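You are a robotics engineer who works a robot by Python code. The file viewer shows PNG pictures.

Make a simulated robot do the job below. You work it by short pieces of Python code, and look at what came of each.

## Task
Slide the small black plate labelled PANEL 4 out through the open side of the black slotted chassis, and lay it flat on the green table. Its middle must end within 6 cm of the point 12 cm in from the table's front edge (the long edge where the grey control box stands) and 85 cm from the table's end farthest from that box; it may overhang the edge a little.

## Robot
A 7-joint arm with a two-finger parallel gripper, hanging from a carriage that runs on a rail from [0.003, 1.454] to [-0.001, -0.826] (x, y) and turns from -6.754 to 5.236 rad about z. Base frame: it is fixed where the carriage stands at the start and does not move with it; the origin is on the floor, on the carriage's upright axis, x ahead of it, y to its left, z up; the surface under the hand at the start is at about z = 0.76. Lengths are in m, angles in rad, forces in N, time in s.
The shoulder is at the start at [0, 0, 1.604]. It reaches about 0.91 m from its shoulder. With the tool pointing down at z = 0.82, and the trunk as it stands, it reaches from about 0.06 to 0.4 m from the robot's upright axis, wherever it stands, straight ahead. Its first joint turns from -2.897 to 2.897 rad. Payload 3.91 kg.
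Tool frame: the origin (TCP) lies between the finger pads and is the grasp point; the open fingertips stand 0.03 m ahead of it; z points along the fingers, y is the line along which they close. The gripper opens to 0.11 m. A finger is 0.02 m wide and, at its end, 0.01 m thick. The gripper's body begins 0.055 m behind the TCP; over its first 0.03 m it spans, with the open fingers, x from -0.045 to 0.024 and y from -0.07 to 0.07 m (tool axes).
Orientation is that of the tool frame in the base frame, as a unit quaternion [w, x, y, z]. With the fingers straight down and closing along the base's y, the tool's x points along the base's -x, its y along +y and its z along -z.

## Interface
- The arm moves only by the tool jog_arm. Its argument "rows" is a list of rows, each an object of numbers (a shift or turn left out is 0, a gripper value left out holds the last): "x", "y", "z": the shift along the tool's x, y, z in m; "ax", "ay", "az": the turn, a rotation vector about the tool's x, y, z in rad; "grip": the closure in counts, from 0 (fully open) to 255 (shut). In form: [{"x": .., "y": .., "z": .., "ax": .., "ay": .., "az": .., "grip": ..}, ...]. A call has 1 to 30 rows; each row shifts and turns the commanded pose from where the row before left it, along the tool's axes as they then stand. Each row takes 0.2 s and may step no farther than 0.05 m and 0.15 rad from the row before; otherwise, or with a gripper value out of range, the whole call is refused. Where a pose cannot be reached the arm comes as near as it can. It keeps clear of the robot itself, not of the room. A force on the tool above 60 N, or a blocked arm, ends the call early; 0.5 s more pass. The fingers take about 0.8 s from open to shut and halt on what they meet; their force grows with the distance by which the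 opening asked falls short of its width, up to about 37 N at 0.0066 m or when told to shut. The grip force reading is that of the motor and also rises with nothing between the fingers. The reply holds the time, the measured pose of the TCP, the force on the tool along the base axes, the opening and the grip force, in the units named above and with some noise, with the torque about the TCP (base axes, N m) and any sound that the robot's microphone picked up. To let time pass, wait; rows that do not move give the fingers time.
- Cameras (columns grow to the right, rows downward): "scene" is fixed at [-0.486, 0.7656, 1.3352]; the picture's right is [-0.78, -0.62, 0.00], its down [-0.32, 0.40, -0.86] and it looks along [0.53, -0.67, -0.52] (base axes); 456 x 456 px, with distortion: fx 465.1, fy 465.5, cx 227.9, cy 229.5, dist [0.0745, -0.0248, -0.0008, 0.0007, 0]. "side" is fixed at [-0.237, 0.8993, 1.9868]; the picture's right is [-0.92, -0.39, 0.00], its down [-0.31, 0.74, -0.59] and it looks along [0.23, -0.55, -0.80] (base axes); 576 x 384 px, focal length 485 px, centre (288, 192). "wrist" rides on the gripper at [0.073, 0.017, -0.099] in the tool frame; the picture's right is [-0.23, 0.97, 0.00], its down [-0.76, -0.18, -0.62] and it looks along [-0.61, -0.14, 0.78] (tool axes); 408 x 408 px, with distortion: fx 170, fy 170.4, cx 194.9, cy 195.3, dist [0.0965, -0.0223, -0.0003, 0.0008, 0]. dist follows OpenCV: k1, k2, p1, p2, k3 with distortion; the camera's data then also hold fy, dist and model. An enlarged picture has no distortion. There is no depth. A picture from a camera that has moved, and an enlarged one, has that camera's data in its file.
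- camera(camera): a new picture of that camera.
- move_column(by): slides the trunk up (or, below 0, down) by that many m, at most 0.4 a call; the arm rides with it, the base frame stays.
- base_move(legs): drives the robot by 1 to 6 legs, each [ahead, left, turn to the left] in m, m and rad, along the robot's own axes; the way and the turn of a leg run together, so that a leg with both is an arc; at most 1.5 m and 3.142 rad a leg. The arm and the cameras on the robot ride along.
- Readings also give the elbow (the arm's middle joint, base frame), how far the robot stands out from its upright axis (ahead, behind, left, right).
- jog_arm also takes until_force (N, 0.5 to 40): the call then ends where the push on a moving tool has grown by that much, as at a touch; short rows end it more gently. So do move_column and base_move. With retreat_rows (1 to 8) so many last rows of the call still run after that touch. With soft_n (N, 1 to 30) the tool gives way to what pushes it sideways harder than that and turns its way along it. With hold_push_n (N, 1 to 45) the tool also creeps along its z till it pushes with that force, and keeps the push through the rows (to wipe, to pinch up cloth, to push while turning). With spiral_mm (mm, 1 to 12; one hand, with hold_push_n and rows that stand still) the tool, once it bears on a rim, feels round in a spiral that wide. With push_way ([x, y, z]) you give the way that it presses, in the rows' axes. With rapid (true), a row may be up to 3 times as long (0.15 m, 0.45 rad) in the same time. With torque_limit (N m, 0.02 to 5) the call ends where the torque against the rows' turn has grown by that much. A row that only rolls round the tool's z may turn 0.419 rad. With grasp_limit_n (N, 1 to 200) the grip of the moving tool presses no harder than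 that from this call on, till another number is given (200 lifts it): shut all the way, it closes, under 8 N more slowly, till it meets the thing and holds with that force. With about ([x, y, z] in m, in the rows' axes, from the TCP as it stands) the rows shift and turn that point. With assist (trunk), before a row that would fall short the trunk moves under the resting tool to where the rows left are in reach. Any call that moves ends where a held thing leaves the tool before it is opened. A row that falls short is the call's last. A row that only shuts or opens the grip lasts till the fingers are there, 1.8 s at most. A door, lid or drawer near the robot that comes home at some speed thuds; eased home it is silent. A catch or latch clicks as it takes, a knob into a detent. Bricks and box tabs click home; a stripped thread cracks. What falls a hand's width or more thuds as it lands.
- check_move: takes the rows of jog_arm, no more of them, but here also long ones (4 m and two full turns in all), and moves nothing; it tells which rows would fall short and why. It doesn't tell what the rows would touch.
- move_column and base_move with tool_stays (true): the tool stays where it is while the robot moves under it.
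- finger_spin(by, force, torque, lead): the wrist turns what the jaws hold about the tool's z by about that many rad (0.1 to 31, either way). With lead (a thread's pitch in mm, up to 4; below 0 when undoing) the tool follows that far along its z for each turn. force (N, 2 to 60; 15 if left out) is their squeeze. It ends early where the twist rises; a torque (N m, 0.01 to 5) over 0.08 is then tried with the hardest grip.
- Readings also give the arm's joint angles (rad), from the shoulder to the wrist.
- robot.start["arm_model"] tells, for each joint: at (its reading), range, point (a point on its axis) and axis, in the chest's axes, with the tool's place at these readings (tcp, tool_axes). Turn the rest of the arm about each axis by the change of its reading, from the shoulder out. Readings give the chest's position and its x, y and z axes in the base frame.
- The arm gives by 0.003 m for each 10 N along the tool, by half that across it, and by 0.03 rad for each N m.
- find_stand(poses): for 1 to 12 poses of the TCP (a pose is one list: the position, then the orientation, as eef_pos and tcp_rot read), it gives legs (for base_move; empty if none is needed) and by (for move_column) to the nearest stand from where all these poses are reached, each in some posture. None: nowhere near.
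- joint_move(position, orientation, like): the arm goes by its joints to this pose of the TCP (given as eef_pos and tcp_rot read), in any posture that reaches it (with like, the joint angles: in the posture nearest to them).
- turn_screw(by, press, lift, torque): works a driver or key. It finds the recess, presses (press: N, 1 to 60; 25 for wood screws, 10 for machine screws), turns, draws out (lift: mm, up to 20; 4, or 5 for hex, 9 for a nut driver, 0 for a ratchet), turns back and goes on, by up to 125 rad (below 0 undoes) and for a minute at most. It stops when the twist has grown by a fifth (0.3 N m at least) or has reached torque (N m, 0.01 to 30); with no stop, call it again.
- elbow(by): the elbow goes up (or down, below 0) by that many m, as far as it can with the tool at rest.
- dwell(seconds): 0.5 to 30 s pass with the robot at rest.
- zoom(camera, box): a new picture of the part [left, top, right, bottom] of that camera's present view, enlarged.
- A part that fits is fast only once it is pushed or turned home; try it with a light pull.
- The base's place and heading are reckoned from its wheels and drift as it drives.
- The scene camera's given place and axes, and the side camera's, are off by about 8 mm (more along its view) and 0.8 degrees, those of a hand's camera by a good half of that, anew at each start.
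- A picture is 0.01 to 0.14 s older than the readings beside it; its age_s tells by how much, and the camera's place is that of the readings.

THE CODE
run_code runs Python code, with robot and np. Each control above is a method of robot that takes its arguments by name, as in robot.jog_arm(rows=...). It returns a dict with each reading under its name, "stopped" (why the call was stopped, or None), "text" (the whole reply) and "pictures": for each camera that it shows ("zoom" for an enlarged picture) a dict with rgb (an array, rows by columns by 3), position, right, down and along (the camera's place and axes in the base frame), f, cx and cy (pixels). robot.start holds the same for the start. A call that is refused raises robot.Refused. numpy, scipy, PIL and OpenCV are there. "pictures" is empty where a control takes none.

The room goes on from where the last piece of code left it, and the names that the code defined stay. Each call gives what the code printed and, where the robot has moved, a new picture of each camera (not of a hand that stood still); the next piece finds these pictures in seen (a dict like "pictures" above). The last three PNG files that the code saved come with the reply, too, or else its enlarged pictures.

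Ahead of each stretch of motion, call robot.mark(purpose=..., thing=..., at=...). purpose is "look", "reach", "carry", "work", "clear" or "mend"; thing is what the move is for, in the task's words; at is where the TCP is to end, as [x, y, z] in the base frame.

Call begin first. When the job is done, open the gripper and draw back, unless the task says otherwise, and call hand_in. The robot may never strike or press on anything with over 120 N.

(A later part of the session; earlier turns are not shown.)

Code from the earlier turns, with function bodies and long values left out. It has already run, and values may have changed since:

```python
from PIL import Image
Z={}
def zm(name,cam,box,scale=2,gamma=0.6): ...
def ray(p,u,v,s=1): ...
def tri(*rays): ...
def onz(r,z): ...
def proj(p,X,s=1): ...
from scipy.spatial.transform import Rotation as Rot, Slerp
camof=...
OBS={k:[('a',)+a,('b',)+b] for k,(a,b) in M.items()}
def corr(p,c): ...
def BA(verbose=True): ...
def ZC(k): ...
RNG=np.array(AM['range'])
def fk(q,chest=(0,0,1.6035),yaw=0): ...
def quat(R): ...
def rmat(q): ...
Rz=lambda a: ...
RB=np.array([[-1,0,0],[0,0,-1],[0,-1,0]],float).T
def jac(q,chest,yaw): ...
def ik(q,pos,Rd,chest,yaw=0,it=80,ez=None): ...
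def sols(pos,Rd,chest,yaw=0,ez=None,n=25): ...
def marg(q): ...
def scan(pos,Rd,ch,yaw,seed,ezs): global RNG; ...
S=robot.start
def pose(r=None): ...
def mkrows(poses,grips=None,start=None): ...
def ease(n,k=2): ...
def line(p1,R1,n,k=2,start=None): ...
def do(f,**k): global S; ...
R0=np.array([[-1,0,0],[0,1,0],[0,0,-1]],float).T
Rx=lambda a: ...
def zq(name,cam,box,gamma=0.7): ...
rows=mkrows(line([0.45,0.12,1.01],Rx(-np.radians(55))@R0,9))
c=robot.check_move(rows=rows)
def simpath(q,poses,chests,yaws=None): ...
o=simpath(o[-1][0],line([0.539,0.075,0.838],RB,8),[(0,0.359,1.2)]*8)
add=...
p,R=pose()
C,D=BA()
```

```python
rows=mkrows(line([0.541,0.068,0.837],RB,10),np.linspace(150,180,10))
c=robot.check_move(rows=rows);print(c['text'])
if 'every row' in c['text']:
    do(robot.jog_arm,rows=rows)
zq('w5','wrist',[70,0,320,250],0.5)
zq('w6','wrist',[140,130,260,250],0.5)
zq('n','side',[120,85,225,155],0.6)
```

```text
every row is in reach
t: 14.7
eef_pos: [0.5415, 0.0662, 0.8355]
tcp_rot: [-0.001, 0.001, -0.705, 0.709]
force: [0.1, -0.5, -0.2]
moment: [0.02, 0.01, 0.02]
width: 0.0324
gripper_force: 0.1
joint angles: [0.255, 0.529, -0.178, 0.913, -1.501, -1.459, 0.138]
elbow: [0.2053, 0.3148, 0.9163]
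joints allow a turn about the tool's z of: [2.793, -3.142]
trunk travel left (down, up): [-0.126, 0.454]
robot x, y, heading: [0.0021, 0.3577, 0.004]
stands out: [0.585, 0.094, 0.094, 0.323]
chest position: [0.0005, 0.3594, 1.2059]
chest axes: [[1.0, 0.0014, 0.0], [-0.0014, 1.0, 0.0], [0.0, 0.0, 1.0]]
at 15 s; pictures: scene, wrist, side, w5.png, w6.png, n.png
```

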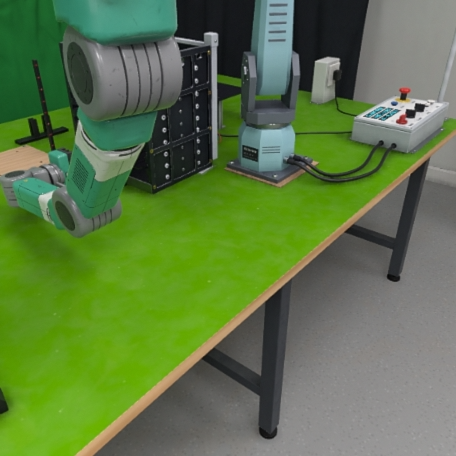

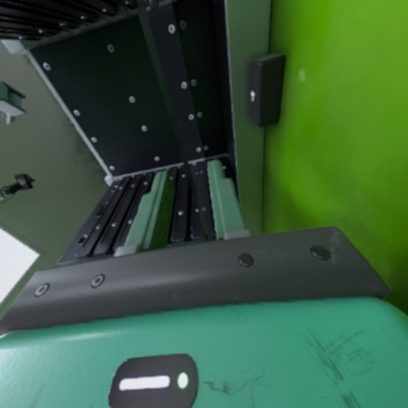

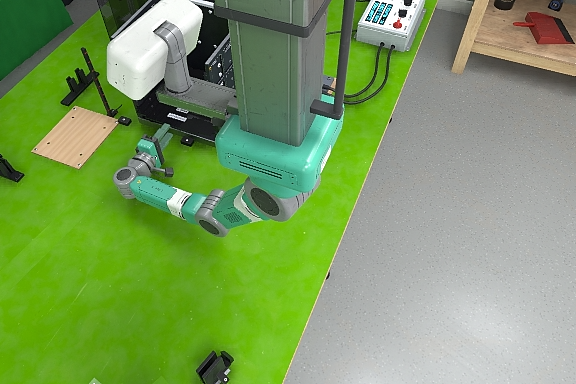

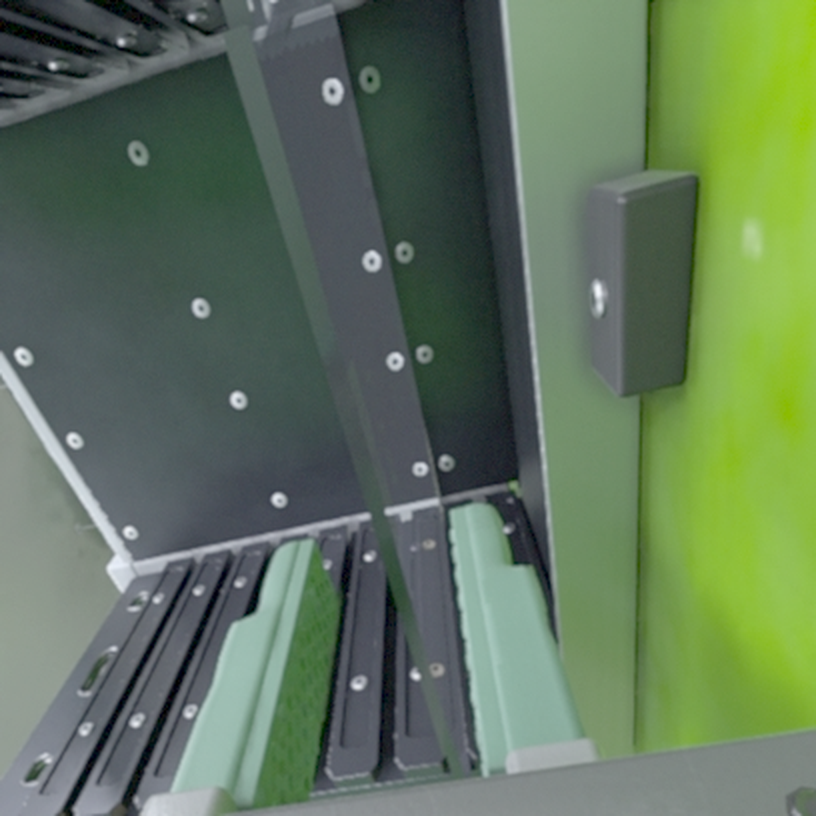

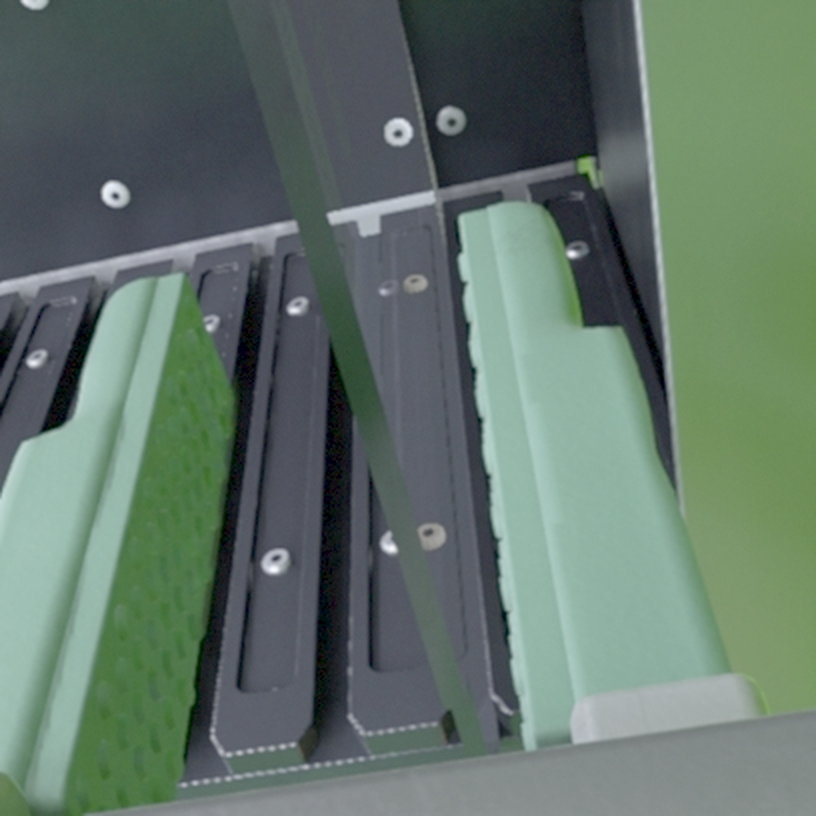

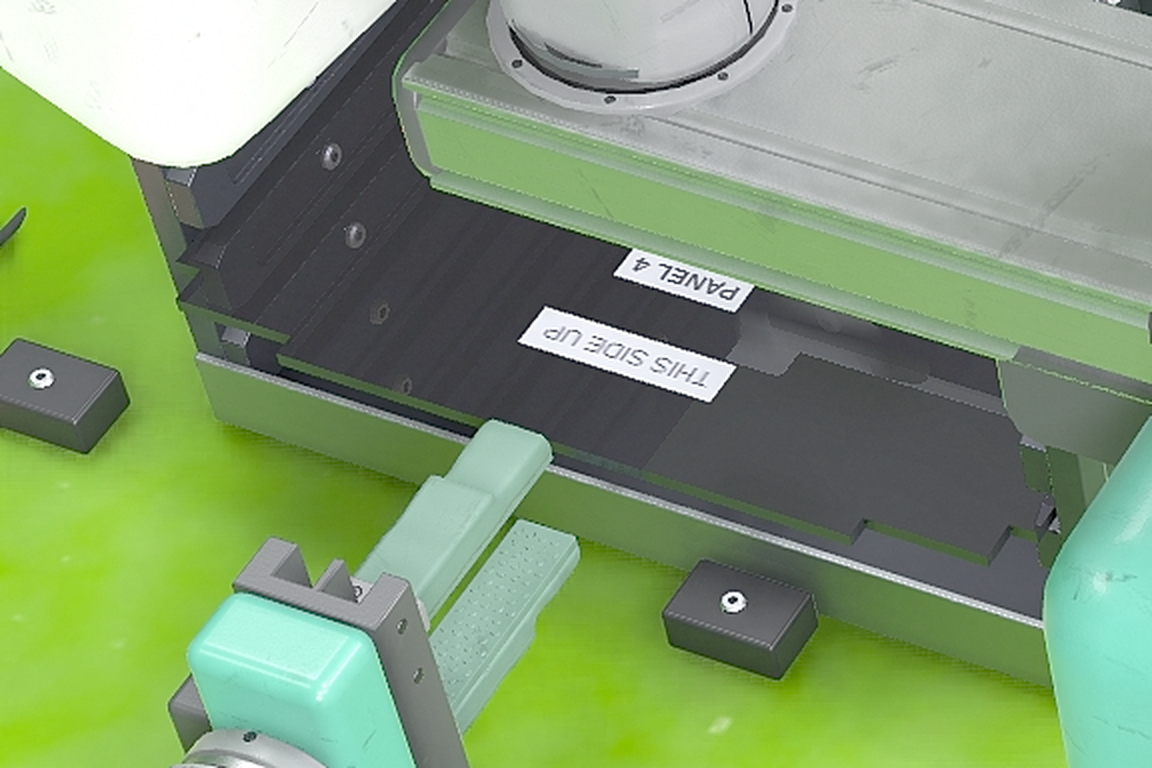

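```python
p,R=pose();w=S['width']/2
def ony(r,y):
    o,d=r; return o+d*(y-o[1])/d[1]
for t,k,uv in (([0.01,-w,0.03],'w6',(184,274)),([-0.01,-w,0.03],'w6',(236,400)),([0.01,w,0.03],'w6',(458,214)),([0.01,w,0.03],'n',(575,537)),([-0.01,w,0.03],'n',(517,521))):
    print(k,proj(ZC(k),p+R@np.array(t),2),uv)
for uv in [(231,0),(299,225),(360,430),(466,752),(263,0),(328,218),(387,428),(486,750)]:
    print(ony(ray(ZC('w6'),*uv,2),0.0243))
for uv in [(333,5),(385,240),(437,490)]:
    print('back bottom',ony(ray(ZC('w5'),*uv,2),-0.258))
for uv in [(650,10),(640,420),(635,740)]:
    print('table',ony(ray(ZC('w5'),*uv,2),-0.005))
print(proj(ZC('w5'),D['screw'],2),(596,298))
print(R)
```

```text
w6 [179.0059 274.7255] (184, 274)
w6 [229.1242 404.6924] (236, 400)
w6 [444.0627 218.8513] (458, 214)
n [580.848  524.1937] (575, 537)
n [522.6573 505.7969] (517, 521)
[0.5054 0.0243 0.8383]
[0.5345 0.0243 0.8383]
[0.5687 0.0243 0.8385]
[0.6478 0.0243 0.837 ]
[0.5062 0.0243 0.8348]
[0.5344 0.0243 0.8344]
[0.5693 0.0243 0.8346]
[0.6481 0.0243 0.8333]
back bottom [ 0.4017 -0.258   0.8348]
back bottom [ 0.5018 -0.258   0.834 ]
back bottom [ 0.6682 -0.258   0.8353]
table [ 0.4555 -0.005   0.7616]
table [ 0.5376 -0.005   0.762 ]
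table [ 0.6793 -0.005   0.7616]
[606.8607 303.2147] (596, 298)
[[-1.      0.      0.0028]
 [-0.0028 -0.0057 -1.    ]
 [ 0.     -1.      0.0057]]
at 15 s; pictures: none, as the robot has not moved
```

```python
g=np.array([0.5415,0.010,0.837])
print(robot.check_move(rows=mkrows([(g,RB),(g+[0,0.15,0],RB),(g+[0,0.30,0],RB)]))['text'])
rows=mkrows(line(g,RB,5,1),[180,185,195,205,215])
do(robot.jog_arm,rows=rows)
if S['stopped'] is None and np.linalg.norm(S['force'])<3:
    do(robot.jog_arm,rows=[{'grip':255}])
zq('w7','wrist',[110,100,290,280],0.5)
zq('o','side',[120,85,225,155],0.6)
```

```text
every row is in reach
t: 16.2
eef_pos: [0.5392, 0.0115, 0.836]
tcp_rot: [-0.001, -0.002, 0.707, -0.707]
force: [0.3, 0.2, 0.1]
moment: [-0.02, 0.0, 0.04]
width: 0.0172
gripper_force: 0.0
joint angles: [0.342, 0.572, -0.168, 0.85, -1.513, -1.36, 0.155]
elbow: [0.2125, 0.2926, 0.9281]
joints allow a turn about the tool's z of: [2.793, -3.142]
trunk travel left (down, up): [-0.126, 0.454]
robot x, y, heading: [0.0021, 0.3577, 0.004]
stands out: [0.584, 0.095, 0.094, 0.379]
chest position: [0.0006, 0.3595, 1.2059]
chest axes: [[1.0, 0.0015, 0.0], [-0.0015, 1.0, 0.0001], [0.0, -0.0001, 1.0]]
t: 16.8
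eef_pos: [0.5397, 0.0111, 0.838]
tcp_rot: [-0.001, -0.001, 0.707, -0.707]
force: [-0.7, 0.8, 4.4]
mean force: [-0.62, -0.01, 1.47]
moment: [0.04, -0.08, 0.02]
width: 0.0042
gripper_force: 37.0
joint angles: [0.342, 0.571, -0.168, 0.853, -1.513, -1.36, 0.154]
elbow: [0.2125, 0.2926, 0.9281]
joints allow a turn about the tool's z of: [2.793, -3.142]
trunk travel left (down, up): [-0.126, 0.454]
robot x, y, heading: [0.0021, 0.3577, 0.004]
stands out: [0.584, 0.095, 0.094, 0.379]
chest position: [0.0006, 0.3593, 1.206]
chest axes: [[1.0, 0.0014, 0.0001], [-0.0014, 1.0, -0.0001], [-0.0001, 0.0001, 1.0]]
at 17 s; pictures: scene, wrist, side, w7.png, o.png
```

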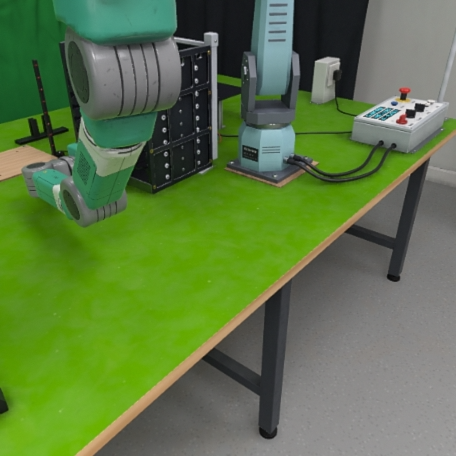

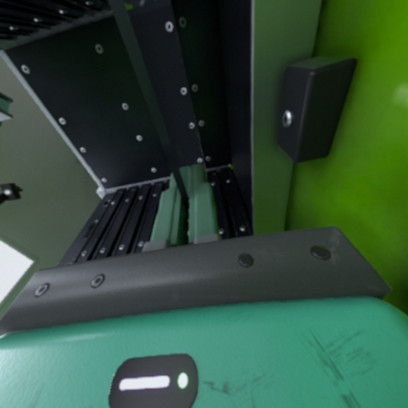

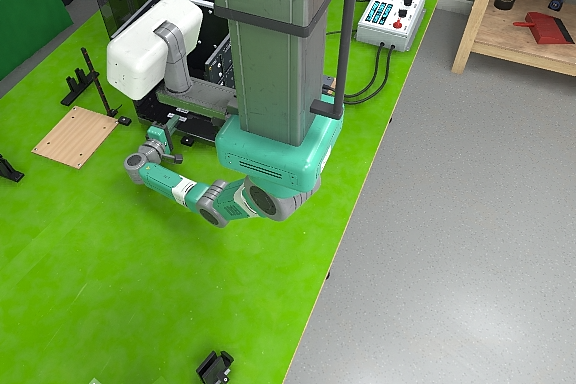

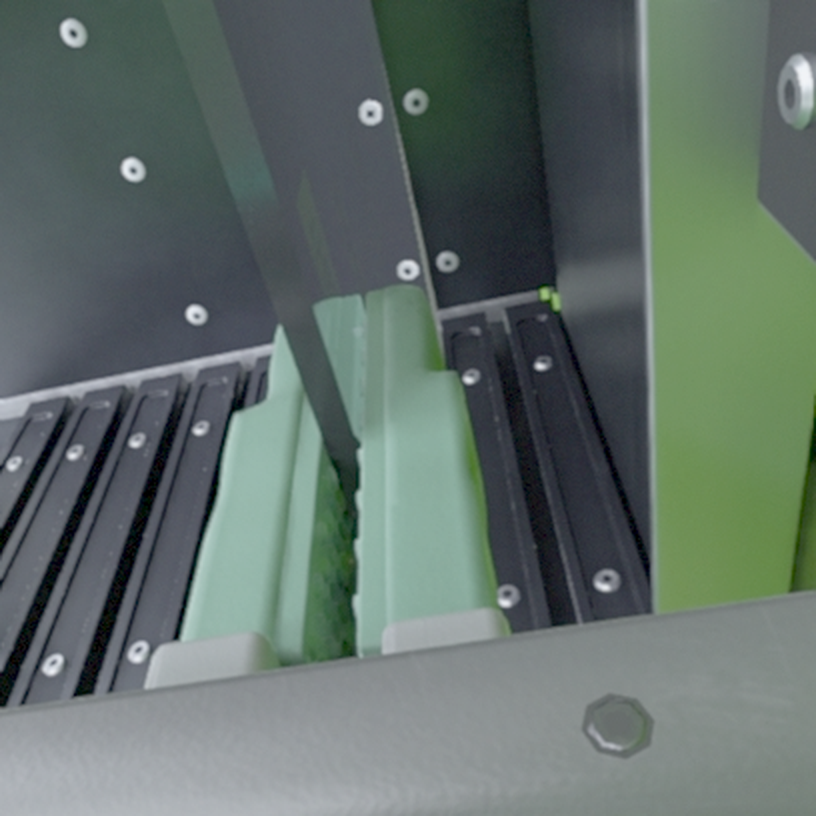

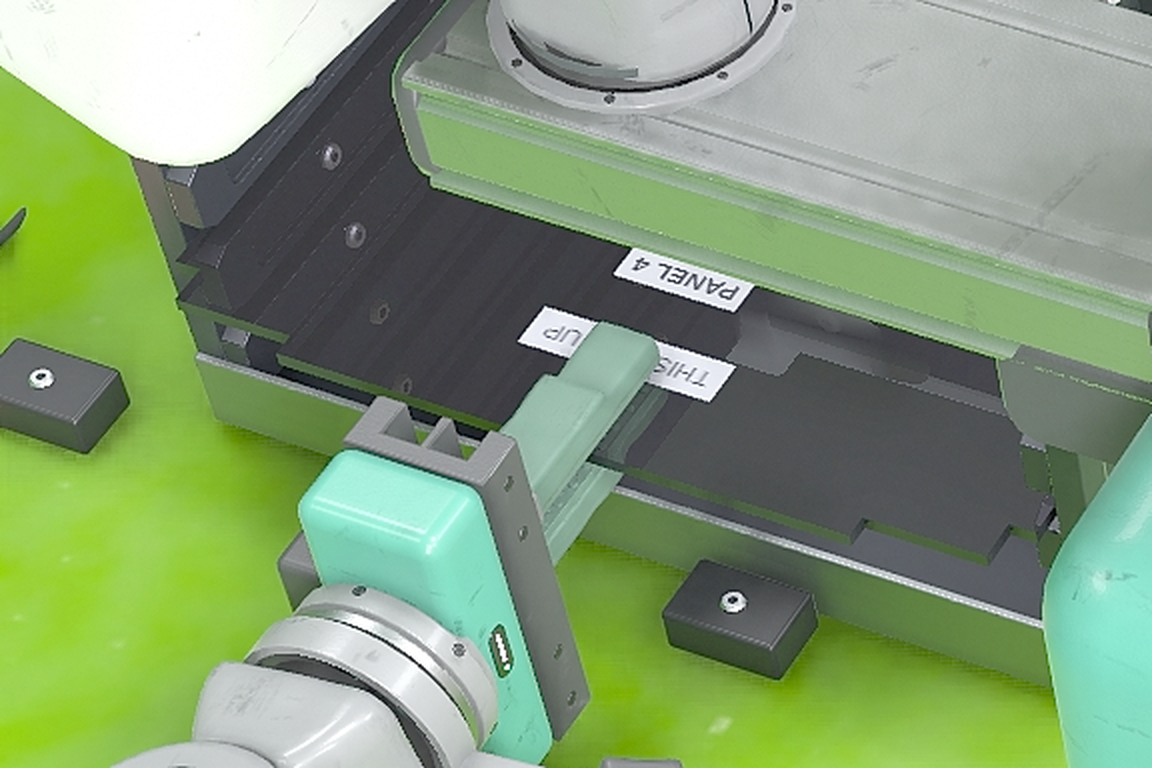

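```python
robot.mark(purpose='work',thing='plate labelled PANEL 4',at=[0.540,0.30,0.840])
p,R=pose()
ps=[(p+[0,0.02,0.0015],R)]+[(p+[0,y,0.002],R) for y in np.linspace(0.05,0.20,6)]
do(robot.jog_arm,rows=mkrows(ps),until_force=15)
zq('w8','wrist',[110,100,290,280],0.5)
zq('p','side',[90,85,255,195],0.6)
```

```text
t: 26.0
eef_pos: [0.5413, 0.2111, 0.8397]
tcp_rot: [0.0, 0.001, 0.709, -0.705]
force: [-0.3, 0.3, -2.8]
moment: [0.42, -0.07, -0.05]
width: 0.0044
gripper_force: 37.4
joint angles: [0.016, 0.517, -0.215, 0.956, -1.442, -1.735, 0.11]
elbow: [0.209, 0.3629, 0.9142]
joints allow a turn about the tool's z of: [2.793, -3.142]
trunk travel left (down, up): [-0.126, 0.454]
robot x, y, heading: [0.0021, 0.3577, 0.004]
stands out: [0.586, 0.094, 0.097, 0.18]
chest position: [0.0004, 0.3595, 1.2059]
chest axes: [[1.0, 0.0014, -0.0001], [-0.0014, 1.0, 0.0001], [0.0001, -0.0001, 1.0]]
at 26 s; pictures: scene, wrist, side, w8.png, p.png
```

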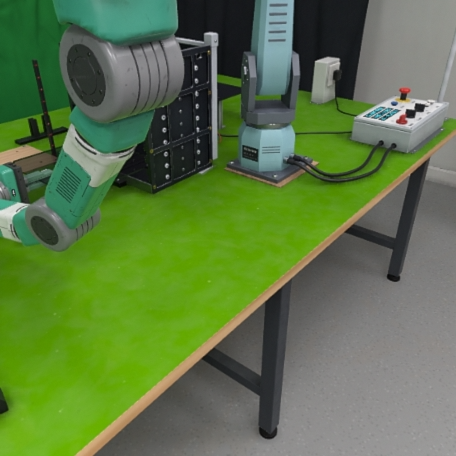

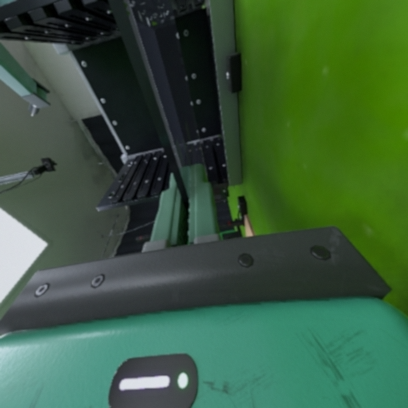

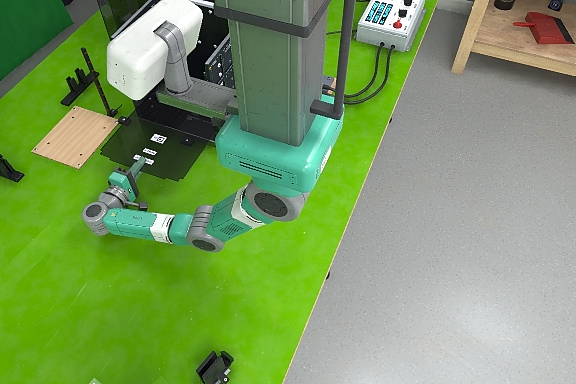

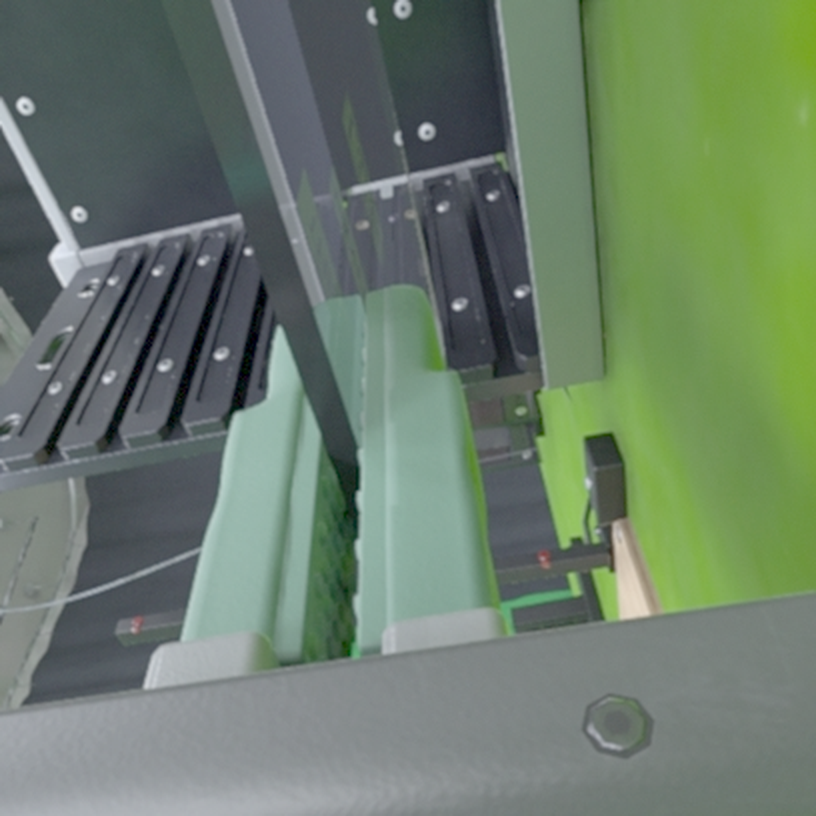

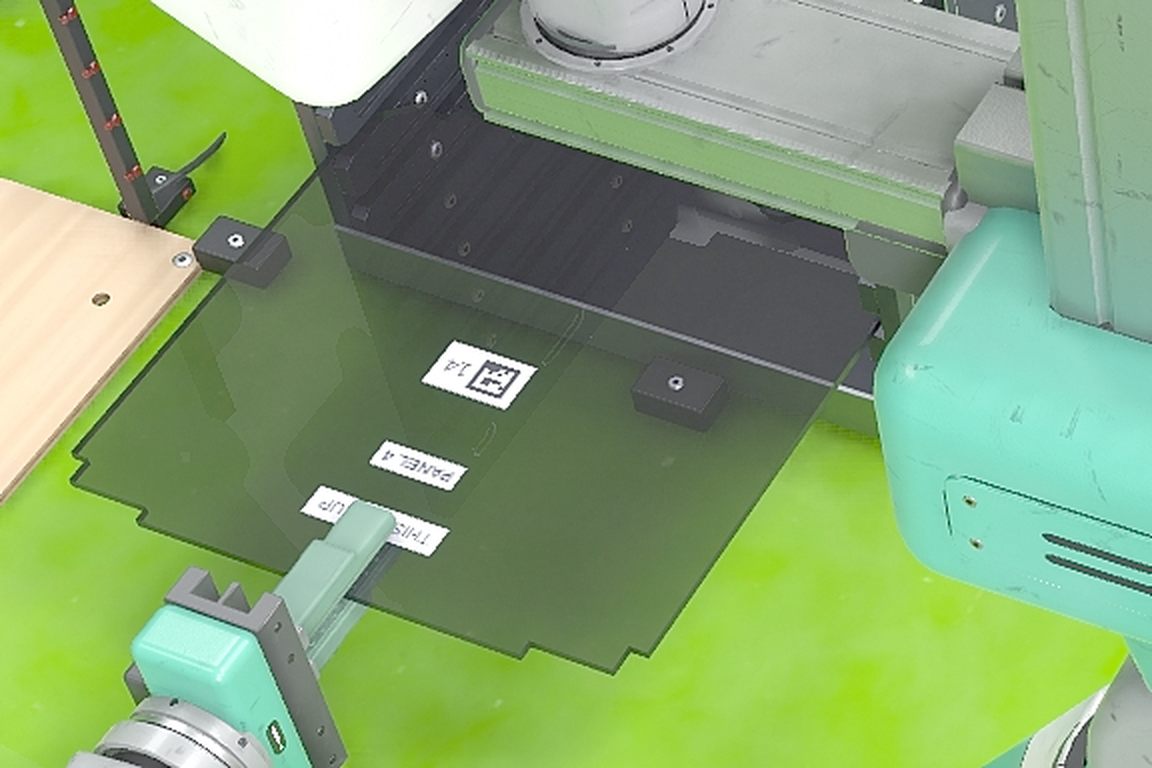

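```python
p,R=pose()
OUT=[]
for uv in [(72,455),(88,461),(70,481),(146,511),(137,519),(521,655),(530,643),(612,669),(629,648),(648,654)]:
    X=onz(ray(ZC('p'),*uv,2),0.8392);print(X);
OUT=np.array([[.098,.013],[.139,.004],[.149,-.01],[.149,-.24],[.123,-.266],[.1,-.27]])
OUT=np.vstack([OUT,OUT[::-1]*[-1,1]])
EDGE=np.vstack([np.linspace(OUT[i],OUT[(i+1)%12],8) for i in range(12)])
def ik2(q,pos,Rd,chest,yaw=0,it=100):
    q=np.array(q,float)
    for k in range(it):
        p,R,pts,J=jac(q,chest,yaw)
        e=np.r_[pos-p,Rot.from_matrix(Rd@R.T).as_rotvec()]
        if np.linalg.norm(e)<2e-4:break
        for _ in range(2):
            dq=J.T@np.linalg.solve(J@J.T+1e-4*np.eye(6),e);dq*=min(1,0.1/np.abs(dq).max())
            b=((q<=RNG[:,0]+1e-6)&(dq<0))|((q>=RNG[:,1]-1e-6)&(dq>0))
            if not b.any():break
            J[:,b]=0
        q=np.clip(q+dq,RNG[:,0],RNG[:,1])
    return q,np.linalg.norm(e),pts
def segd(X,a,b):
    t=np.clip((X-a)@(b-a)/((b-a)@(b-a)),0,1);return np.linalg.norm(X-a-np.outer(t,b-a),axis=1).min()
def sim(keys,q,n=6,every=3):
    keys=np.array(keys,float)
    for a,b in zip(keys[:-1],keys[1:]):
        for i in range(1,n+1):
            x,y,z,th,yc,h,zs=a+(b-a)*i/n
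            Rr=Rz(np.radians(th));P_=np.array([x,y,z])
            q,e,pts=ik2(q,P_,Rr@RB,(0,yc,zs),h)
            E=np.c_[EDGE,np.zeros(len(EDGE))]@Rr.T+P_
            dch=np.hypot(np.maximum(0.379-E[:,0],0),np.maximum(E[:,1]+0.005,0)).min()
            if i%every==0:print(np.round([x,y,z,th,yc,h],2),q.round(2),'e%.3f'%e,'elb',pts[3].round(2),'ch%.3f'%dch,'arm%.3f'%segd(E,pts[3],pts[5]))
    return q
k0=[.541,.211,.84,0,.359,0,1.206]
for I in ([.38,.33,.85,45],[.30,.32,.85,50]):
    print()
    sim([k0,[.541,.31,.84,0,.359,0,1.206],[.49,.335,.845,14,.359,0,1.206],I+[.359,0,1.206],I+[-.03,1.3,1.206],[.05,.25,.85,88,-.03,1.3,1.206],[-.135,.21,.80,90,-.03,1.3,1.206],[-.135,.21,.763,90,-.03,1.3,1.206],[-.20,.21,.763,90,-.03,1.3,1.206]],S['joint angles'])
```

```text
[0.692  0.2016 0.8392]
[0.6832 0.2019 0.8392]
[0.6837 0.2148 0.8392]
[0.6421 0.2167 0.8392]
[0.6431 0.2221 0.8392]
[0.446  0.2238 0.8392]
[0.4458 0.2166 0.8392]
[0.406  0.2156 0.8392]
[0.405  0.2029 0.8392]
[0.3958 0.2026 0.8392]

[0.54 0.26 0.84 0.   0.36 0.  ] [-0.08  0.54 -0.23  0.91 -1.42 -1.83  0.13] e0.000 elb [0.21 0.38 0.92] ch0.000 arm0.166
[0.54 0.31 0.84 0.   0.36 0.  ] [-0.18  0.6  -0.23  0.82 -1.39 -1.91  0.17] e0.000 elb [0.22 0.41 0.93] ch0.045 arm0.155
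[0.52 0.32 0.84 7.   0.36 0.  ] [-0.15  0.42 -0.28  1.12 -1.44 -1.85  0.05] e0.000 elb [0.17 0.4  0.9 ] ch0.047 arm0.160
[ 0.49  0.34  0.84 14.    0.36  0.  ] [-0.13  0.27 -0.32  1.34 -1.49 -1.77 -0.03] e0.000 elb [0.13 0.39 0.87] ch0.052 arm0.170
[ 0.44  0.33  0.85 29.5   0.36  0.  ] [-0.08 -0.05 -0.33  1.72 -1.58 -1.47 -0.1 ] e0.000 elb [0.02 0.37 0.85] ch0.045 arm0.193
[ 0.38  0.33  0.85 45.    0.36  0.  ] [-0.1  -0.36 -0.26  2.   -1.62 -1.12 -0.09] e0.000 elb [-0.09  0.36  0.86] ch0.060 arm0.193
[ 0.38  0.33  0.85 45.    0.16  0.65] [ 0.04  0.02 -0.31  1.66 -1.58 -1.71 -0.11] e0.000 elb [0.03 0.2  0.85] ch0.060 arm0.176
[ 0.38  0.33  0.85 45.   -0.03  1.3 ] [ 0.22  0.55 -0.1   0.92 -1.48 -1.95  0.11] e0.000 elb [0.1  0.16 0.92] ch0.060 arm0.143
[ 0.22  0.29  0.85 66.5  -0.03  1.3 ] [ 0.06  0.05 -0.28  1.62 -1.59 -1.93 -0.11] e0.000 elb [0.01 0.03 0.85] ch0.063 arm0.140
[ 0.05  0.25  0.85 88.   -0.03  1.3 ] [-0.16 -0.19 -0.51  1.84 -1.71 -1.99 -0.12] e0.000 elb [-0.02 -0.06  0.85] ch0.136 arm0.125
[-0.04  0.23  0.82 89.   -0.03  1.3 ] [ 0.53 -0.33 -1.23  1.67 -1.87 -2.01  0.01] e0.000 elb [-0.1  -0.08  0.87] ch0.191 arm0.119
[-0.13  0.21  0.8  90.   -0.03  1.3 ] [ 0.83 -0.55 -1.44  1.41 -2.03 -2.01  0.22] e0.000 elb [-0.18 -0.08  0.9 ] ch0.265 arm0.126
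[-0.14  0.21  0.78 90.   -0.03  1.3 ] [ 0.86 -0.55 -1.44  1.34 -2.01 -2.01  0.29] e0.000 elb [-0.18 -0.07  0.9 ] ch0.265 arm0.131
[-0.14  0.21  0.76 90.   -0.03  1.3 ] [ 0.9  -0.54 -1.45  1.27 -1.99 -2.01  0.35] e0.000 elb [-0.18 -0.07  0.9 ] ch0.265 arm0.136
[-0.17  0.21  0.76 90.   -0.03  1.3 ] [ 1.01 -0.64 -1.48  1.16 -2.07 -2.01  0.42] e0.000 elb [-0.21 -0.05  0.92] ch0.295 arm0.139
[-0.2   0.21  0.76 90.   -0.03  1.3 ] [ 1.11 -0.74 -1.45  1.03 -2.18 -2.01  0.52] e0.000 elb [-0.24 -0.04  0.94] ch0.326 arm0.143

[0.54 0.26 0.84 0.   0.36 0.  ] [-0.08  0.54 -0.23  0.91 -1.42 -1.83  0.13] e0.000 elb [0.21 0.38 0.92] ch0.000 arm0.166
[0.54 0.31 0.84 0.   0.36 0.  ] [-0.18  0.6  -0.23  0.82 -1.39 -1.91  0.17] e0.000 elb [0.22 0.41 0.93] ch0.045 arm0.155
[0.52 0.32 0.84 7.   0.36 0.  ] [-0.15  0.42 -0.28  1.12 -1.44 -1.85  0.05] e0.000 elb [0.17 0.4  0.9 ] ch0.047 arm0.160
[ 0.49  0.34  0.84 14.    0.36  0.  ] [-0.13  0.27 -0.32  1.34 -1.49 -1.77 -0.03] e0.000 elb [0.13 0.39 0.87] ch0.052 arm0.170
[ 0.39  0.33  0.85 32.    0.36  0.  ] [-0.08 -0.19 -0.32  1.85 -1.61 -1.4  -0.1 ] e0.000 elb [-0.03  0.37  0.85] ch0.042 arm0.193
[ 0.3   0.32  0.85 50.    0.36  0.  ] [-0.19 -0.63 -0.19  2.17 -1.7  -1.05  0.03] e0.000 elb [-0.18  0.33  0.9 ] ch0.057 arm0.193
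[ 0.3   0.32  0.85 50.    0.16  0.65] [ 0.06 -0.2  -0.43  1.86 -1.67 -1.7  -0.11] e0.000 elb [-0.04  0.16  0.85] ch0.057 arm0.176
[ 0.3   0.32  0.85 50.   -0.03  1.3 ] [ 0.09  0.35 -0.11  1.23 -1.54 -2.01 -0.01] e0.000 elb [0.05 0.12 0.89] ch0.057 arm0.126
[ 0.18  0.29  0.85 69.   -0.03  1.3 ] [-0.06  0.01 -0.26  1.66 -1.61 -1.98 -0.12] e0.000 elb [-0.    0.01  0.85] ch0.073 arm0.129
[ 0.05  0.25  0.85 88.   -0.03  1.3 ] [-0.24 -0.18 -0.45  1.84 -1.7  -2.   -0.12] e0.000 elb [-0.02 -0.06  0.85] ch0.136 arm0.122
[-0.04  0.23  0.82 89.   -0.03  1.3 ] [ 0.53 -0.33 -1.23  1.67 -1.87 -2.01  0.01] e0.000 elb [-0.1  -0.08  0.87] ch0.191 arm0.119
[-0.13  0.21  0.8  90.   -0.03  1.3 ] [ 0.83 -0.55 -1.44  1.41 -2.03 -2.01  0.22] e0.000 elb [-0.18 -0.08  0.9 ] ch0.265 arm0.126
[-0.14  0.21  0.78 90.   -0.03  1.3 ] [ 0.86 -0.55 -1.44  1.34 -2.01 -2.01  0.29] e0.000 elb [-0.18 -0.07  0.9 ] ch0.265 arm0.131
[-0.14  0.21  0.76 90.   -0.03  1.3 ] [ 0.9  -0.54 -1.45  1.27 -1.99 -2.01  0.35] e0.000 elb [-0.18 -0.07  0.9 ] ch0.265 arm0.136
[-0.17  0.21  0.76 90.   -0.03  1.3 ] [ 1.01 -0.64 -1.48  1.16 -2.07 -2.01  0.42] e0.000 elb [-0.21 -0.05  0.92] ch0.295 arm0.139
[-0.2   0.21  0.76 90.   -0.03  1.3 ] [ 1.11 -0.74 -1.45  1.03 -2.18 -2.01  0.52] e0.000 elb [-0.24 -0.04  0.94] ch0.326 arm0.143
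at 26 s; pictures: none, as the robot has not moved
```

```python
st=[.359,0,1.206]
keys=[[.541,.211,.84,0],[.541,.31,.84,0],[.49,.335,.845,10],[.36,.33,.85,35],[.10,.27,.85,75],[-.135,.21,.82,90],[-.135,.21,.763,90],[-.20,.21,.763,90]]
sim([k+st for k in keys],S['joint angles'],n=10,every=5)
print(robot.check_move(rows=mkrows([(np.array(k[:3]),Rz(np.radians(k[3]))@RB) for k in keys[1:]]))['text'])
np.set_printoptions(precision=2)
for ch in ((0,.359,1.206),(0,.359,1.30),(0,.25,1.206),(0,.2,1.28)):
  for x in (-0.135,-0.2):
    print(ch,x);scan([x,0.21,0.763],Rz(np.pi/2)@RB,ch,0,[-1.2,-0.8,-1,1.3,-2.1,-1.9,0.5],np.arange(0.9,1.15,0.03))
np.set_printoptions(precision=4)
```

```text
[0.54 0.26 0.84 0.   0.36 0.  ] [-0.08  0.54 -0.23  0.91 -1.42 -1.83  0.13] e0.000 elb [0.21 0.38 0.92] ch0.000 arm0.166
[0.54 0.31 0.84 0.   0.36 0.  ] [-0.18  0.6  -0.23  0.82 -1.39 -1.91  0.17] e0.000 elb [0.22 0.41 0.93] ch0.045 arm0.155
[0.52 0.32 0.84 5.   0.36 0.  ] [-0.16  0.44 -0.27  1.08 -1.44 -1.88  0.06] e0.000 elb [0.18 0.4  0.9 ] ch0.050 arm0.155
[ 0.49  0.34  0.84 10.    0.36  0.  ] [-0.15  0.32 -0.3   1.28 -1.48 -1.84 -0.01] e0.000 elb [0.14 0.39 0.88] ch0.057 arm0.160
[ 0.42  0.33  0.85 22.5   0.36  0.  ] [-0.1  -0.   -0.33  1.67 -1.58 -1.62 -0.1 ] e0.000 elb [0.03 0.37 0.85] ch0.045 arm0.187
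[ 0.36  0.33  0.85 35.    0.36  0.  ] [-0.12 -0.31 -0.3   1.96 -1.64 -1.36 -0.09] e0.000 elb [-0.08  0.36  0.86] ch0.047 arm0.193
[ 0.23  0.3   0.85 55.    0.36  0.  ] [-0.32 -0.89 -0.11  2.26 -1.77 -1.03  0.22] e0.000 elb [-0.24  0.28  0.95] ch0.051 arm0.192
[ 0.1   0.27  0.85 75.    0.36  0.  ] [-1.54 -1.15 -0.3   2.23 -1.64 -2.01  0.51] e0.011 elb [-0.02  0.05  1.03] ch0.103 arm0.149
[-0.02  0.24  0.84 82.5   0.36  0.  ] [-1.34 -1.15 -0.55  1.94 -1.87 -2.01  0.69] e0.037 elb [-0.09  0.06  1.03] ch0.173 arm0.142
[-0.14  0.21  0.82 90.    0.36  0.  ] [-1.1  -1.15 -0.67  1.53 -2.03 -2.01  0.94] e0.064 elb [-0.16  0.09  1.03] ch0.265 arm0.125
[-0.14  0.21  0.79 90.    0.36  0.  ] [-1.07 -1.15 -0.65  1.46 -2.02 -2.01  1.01] e0.040 elb [-0.17  0.1   1.03] ch0.265 arm0.142
[-0.14  0.21  0.76 90.    0.36  0.  ] [-1.04 -1.15 -0.63  1.39 -2.02 -2.01  1.07] e0.015 elb [-0.18  0.1   1.03] ch0.265 arm0.158
[-0.17  0.21  0.76 90.    0.36  0.  ] [-0.93 -1.15 -0.63  1.27 -2.08 -2.01  1.15] e0.022 elb [-0.21  0.12  1.03] ch0.295 arm0.154
[-0.2   0.21  0.76 90.    0.36  0.  ] [-0.79 -1.15 -0.59  1.12 -2.17 -2.01  1.25] e0.029 elb [-0.23  0.15  1.03] ch0.326 arm0.149
would fall short: row 4, 5, 6, 7 (row 4: joint 2, 6 at its end (1 is at the shoulder); short by 0.022 m and 0.052 rad; another posture of the arm reaches the last pose; with assist the robot looks for a place from which the rows are in reach)
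(0, 0.359, 1.206) -0.135
    [-1.63 -0.57 -1.21  1.43 -1.07 -2.78  1.09] [-0.02  0.18  0.9 ] -0.78
    [-1.52 -0.73 -1.09  1.43 -1.4  -2.61  0.95] [-0.05  0.14  0.93] -0.61
    [-1.41 -0.87 -0.98  1.43 -1.6  -2.45  0.93] [-0.07  0.11  0.96] -0.45
    [-1.29 -0.99 -0.87  1.43 -1.75 -2.3   0.95] [-0.11  0.09  0.99] -0.29
    [-1.17 -1.1  -0.75  1.43 -1.9  -2.15  1.  ] [-0.14  0.09  1.02] -0.14
(0, 0.359, 1.206) -0.2
    [-1.28 -0.54 -1.56  1.21 -0.9  -2.81  1.25] [-0.09  0.2   0.9 ] -0.8
    [-1.25 -0.71 -1.33  1.21 -1.33 -2.65  1.06] [-0.11  0.16  0.93] -0.64
    [-1.18 -0.85 -1.16  1.21 -1.58 -2.49  1.03] [-0.13  0.13  0.96] -0.49
    [-1.09 -0.98 -1.    1.21 -1.77 -2.35  1.05] [-0.16  0.12  0.99] -0.34
    [-0.99 -1.09 -0.83  1.21 -1.95 -2.2   1.11] [-0.19  0.12  1.02] -0.19
(0, 0.359, 1.3) -0.135
    [-1.33 -0.27 -1.81  0.98  0.02 -2.62  1.85] [-0.06  0.27  0.96] -0.61
    [-1.32 -0.54 -1.3   0.98 -0.88 -2.5   1.4 ] [-0.08  0.2   0.99] -0.49
    [-1.19 -0.72 -1.03  0.98 -1.35 -2.32  1.26] [-0.11  0.17  1.02] -0.31
    [-1.03 -0.87 -0.79  0.98 -1.71 -2.13  1.25] [-0.15  0.15  1.05] -0.12
    [-0.81 -1.   -0.49  0.98 -2.1  -1.91  1.34] [-0.21  0.17  1.08] 0.09
(0, 0.359, 1.3) -0.2
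    [-0.77 -0.46 -2.16  0.63 -0.25 -2.51  1.74] [-0.15  0.26  0.99] -0.5
    [-0.85 -0.69 -1.34  0.63 -1.22 -2.35  1.47] [-0.17  0.22  1.02] -0.34
    [-0.71 -0.87 -0.79  0.63 -1.87 -2.14  1.46] [-0.21  0.21  1.05] -0.13
(0, 0.25, 1.206) -0.135
    [-1.46 -0.59 -1.07  1.52 -1.6  -2.55  0.59] [-0.05  0.07  0.9 ] -0.55
    [-1.31 -0.74 -1.    1.52 -1.77 -2.37  0.62] [-0.09  0.04  0.93] -0.36
    [-1.18 -0.87 -0.91  1.52 -1.9  -2.21  0.68] [-0.13  0.02  0.96] -0.2
    [-1.06 -0.99 -0.82  1.52 -2.03 -2.06  0.75] [-0.16  0.02  0.99] -0.05
    [-0.92 -1.1  -0.71  1.52 -2.16 -1.92  0.84] [-0.2   0.02  1.02] 0.05
(0, 0.25, 1.206) -0.2
    [-1.16 -0.55 -1.4   1.31 -1.54 -2.62  0.68] [-0.11  0.1   0.9 ] -0.61
    [-1.08 -0.72 -1.23  1.31 -1.75 -2.45  0.7 ] [-0.14  0.07  0.93] -0.44
    [-1.   -0.86 -1.08  1.31 -1.91 -2.29  0.75] [-0.17  0.05  0.96] -0.29
    [-0.9  -0.98 -0.95  1.31 -2.05 -2.16  0.83] [-0.2   0.05  0.99] -0.15
    [-0.79 -1.09 -0.8   1.31 -2.2  -2.03  0.92] [-0.23  0.05  1.02] -0.02
(0, 0.2, 1.28) -0.135
    [-1.45 -0.2  -1.36  1.21 -0.8  -2.67  1.03] [-0.04  0.14  0.93] -0.67
    [-1.17 -0.49 -1.16  1.21 -1.45 -2.39  0.8 ] [-0.09  0.07  0.96] -0.38
    [-1.   -0.68 -1.    1.21 -1.75 -2.18  0.81] [-0.14  0.04  0.99] -0.17
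    [-0.84 -0.82 -0.85  1.21 -1.99 -2.    0.87] [-0.18  0.04  1.02] 0.01
    [-0.66 -0.95 -0.68  1.21 -2.23 -1.83  0.97] [-0.23  0.05  1.05] 0.18
    [-0.45 -1.07 -0.47  1.21 -2.51 -1.68  1.14] [-0.27  0.09  1.08] 0.08
(0, 0.2, 1.28) -0.2
    [-0.79 -0.44 -1.68  0.95 -1.22 -2.5   0.96] [-0.14  0.12  0.96] -0.5
    [-0.75 -0.65 -1.29  0.95 -1.66 -2.29  0.92] [-0.17  0.09  0.99] -0.29
    [-0.65 -0.81 -1.02  0.95 -1.98 -2.12  0.98] [-0.21  0.08  1.02] -0.11
    [-0.5  -0.95 -0.76  0.95 -2.28 -1.96  1.09] [-0.25  0.09  1.05] 0.05
    [-0.28 -1.07 -0.43  0.95 -2.66 -1.82  1.28] [-0.29  0.13  1.08] 0.08
at 26 s; pictures: scene, wrist, side
```

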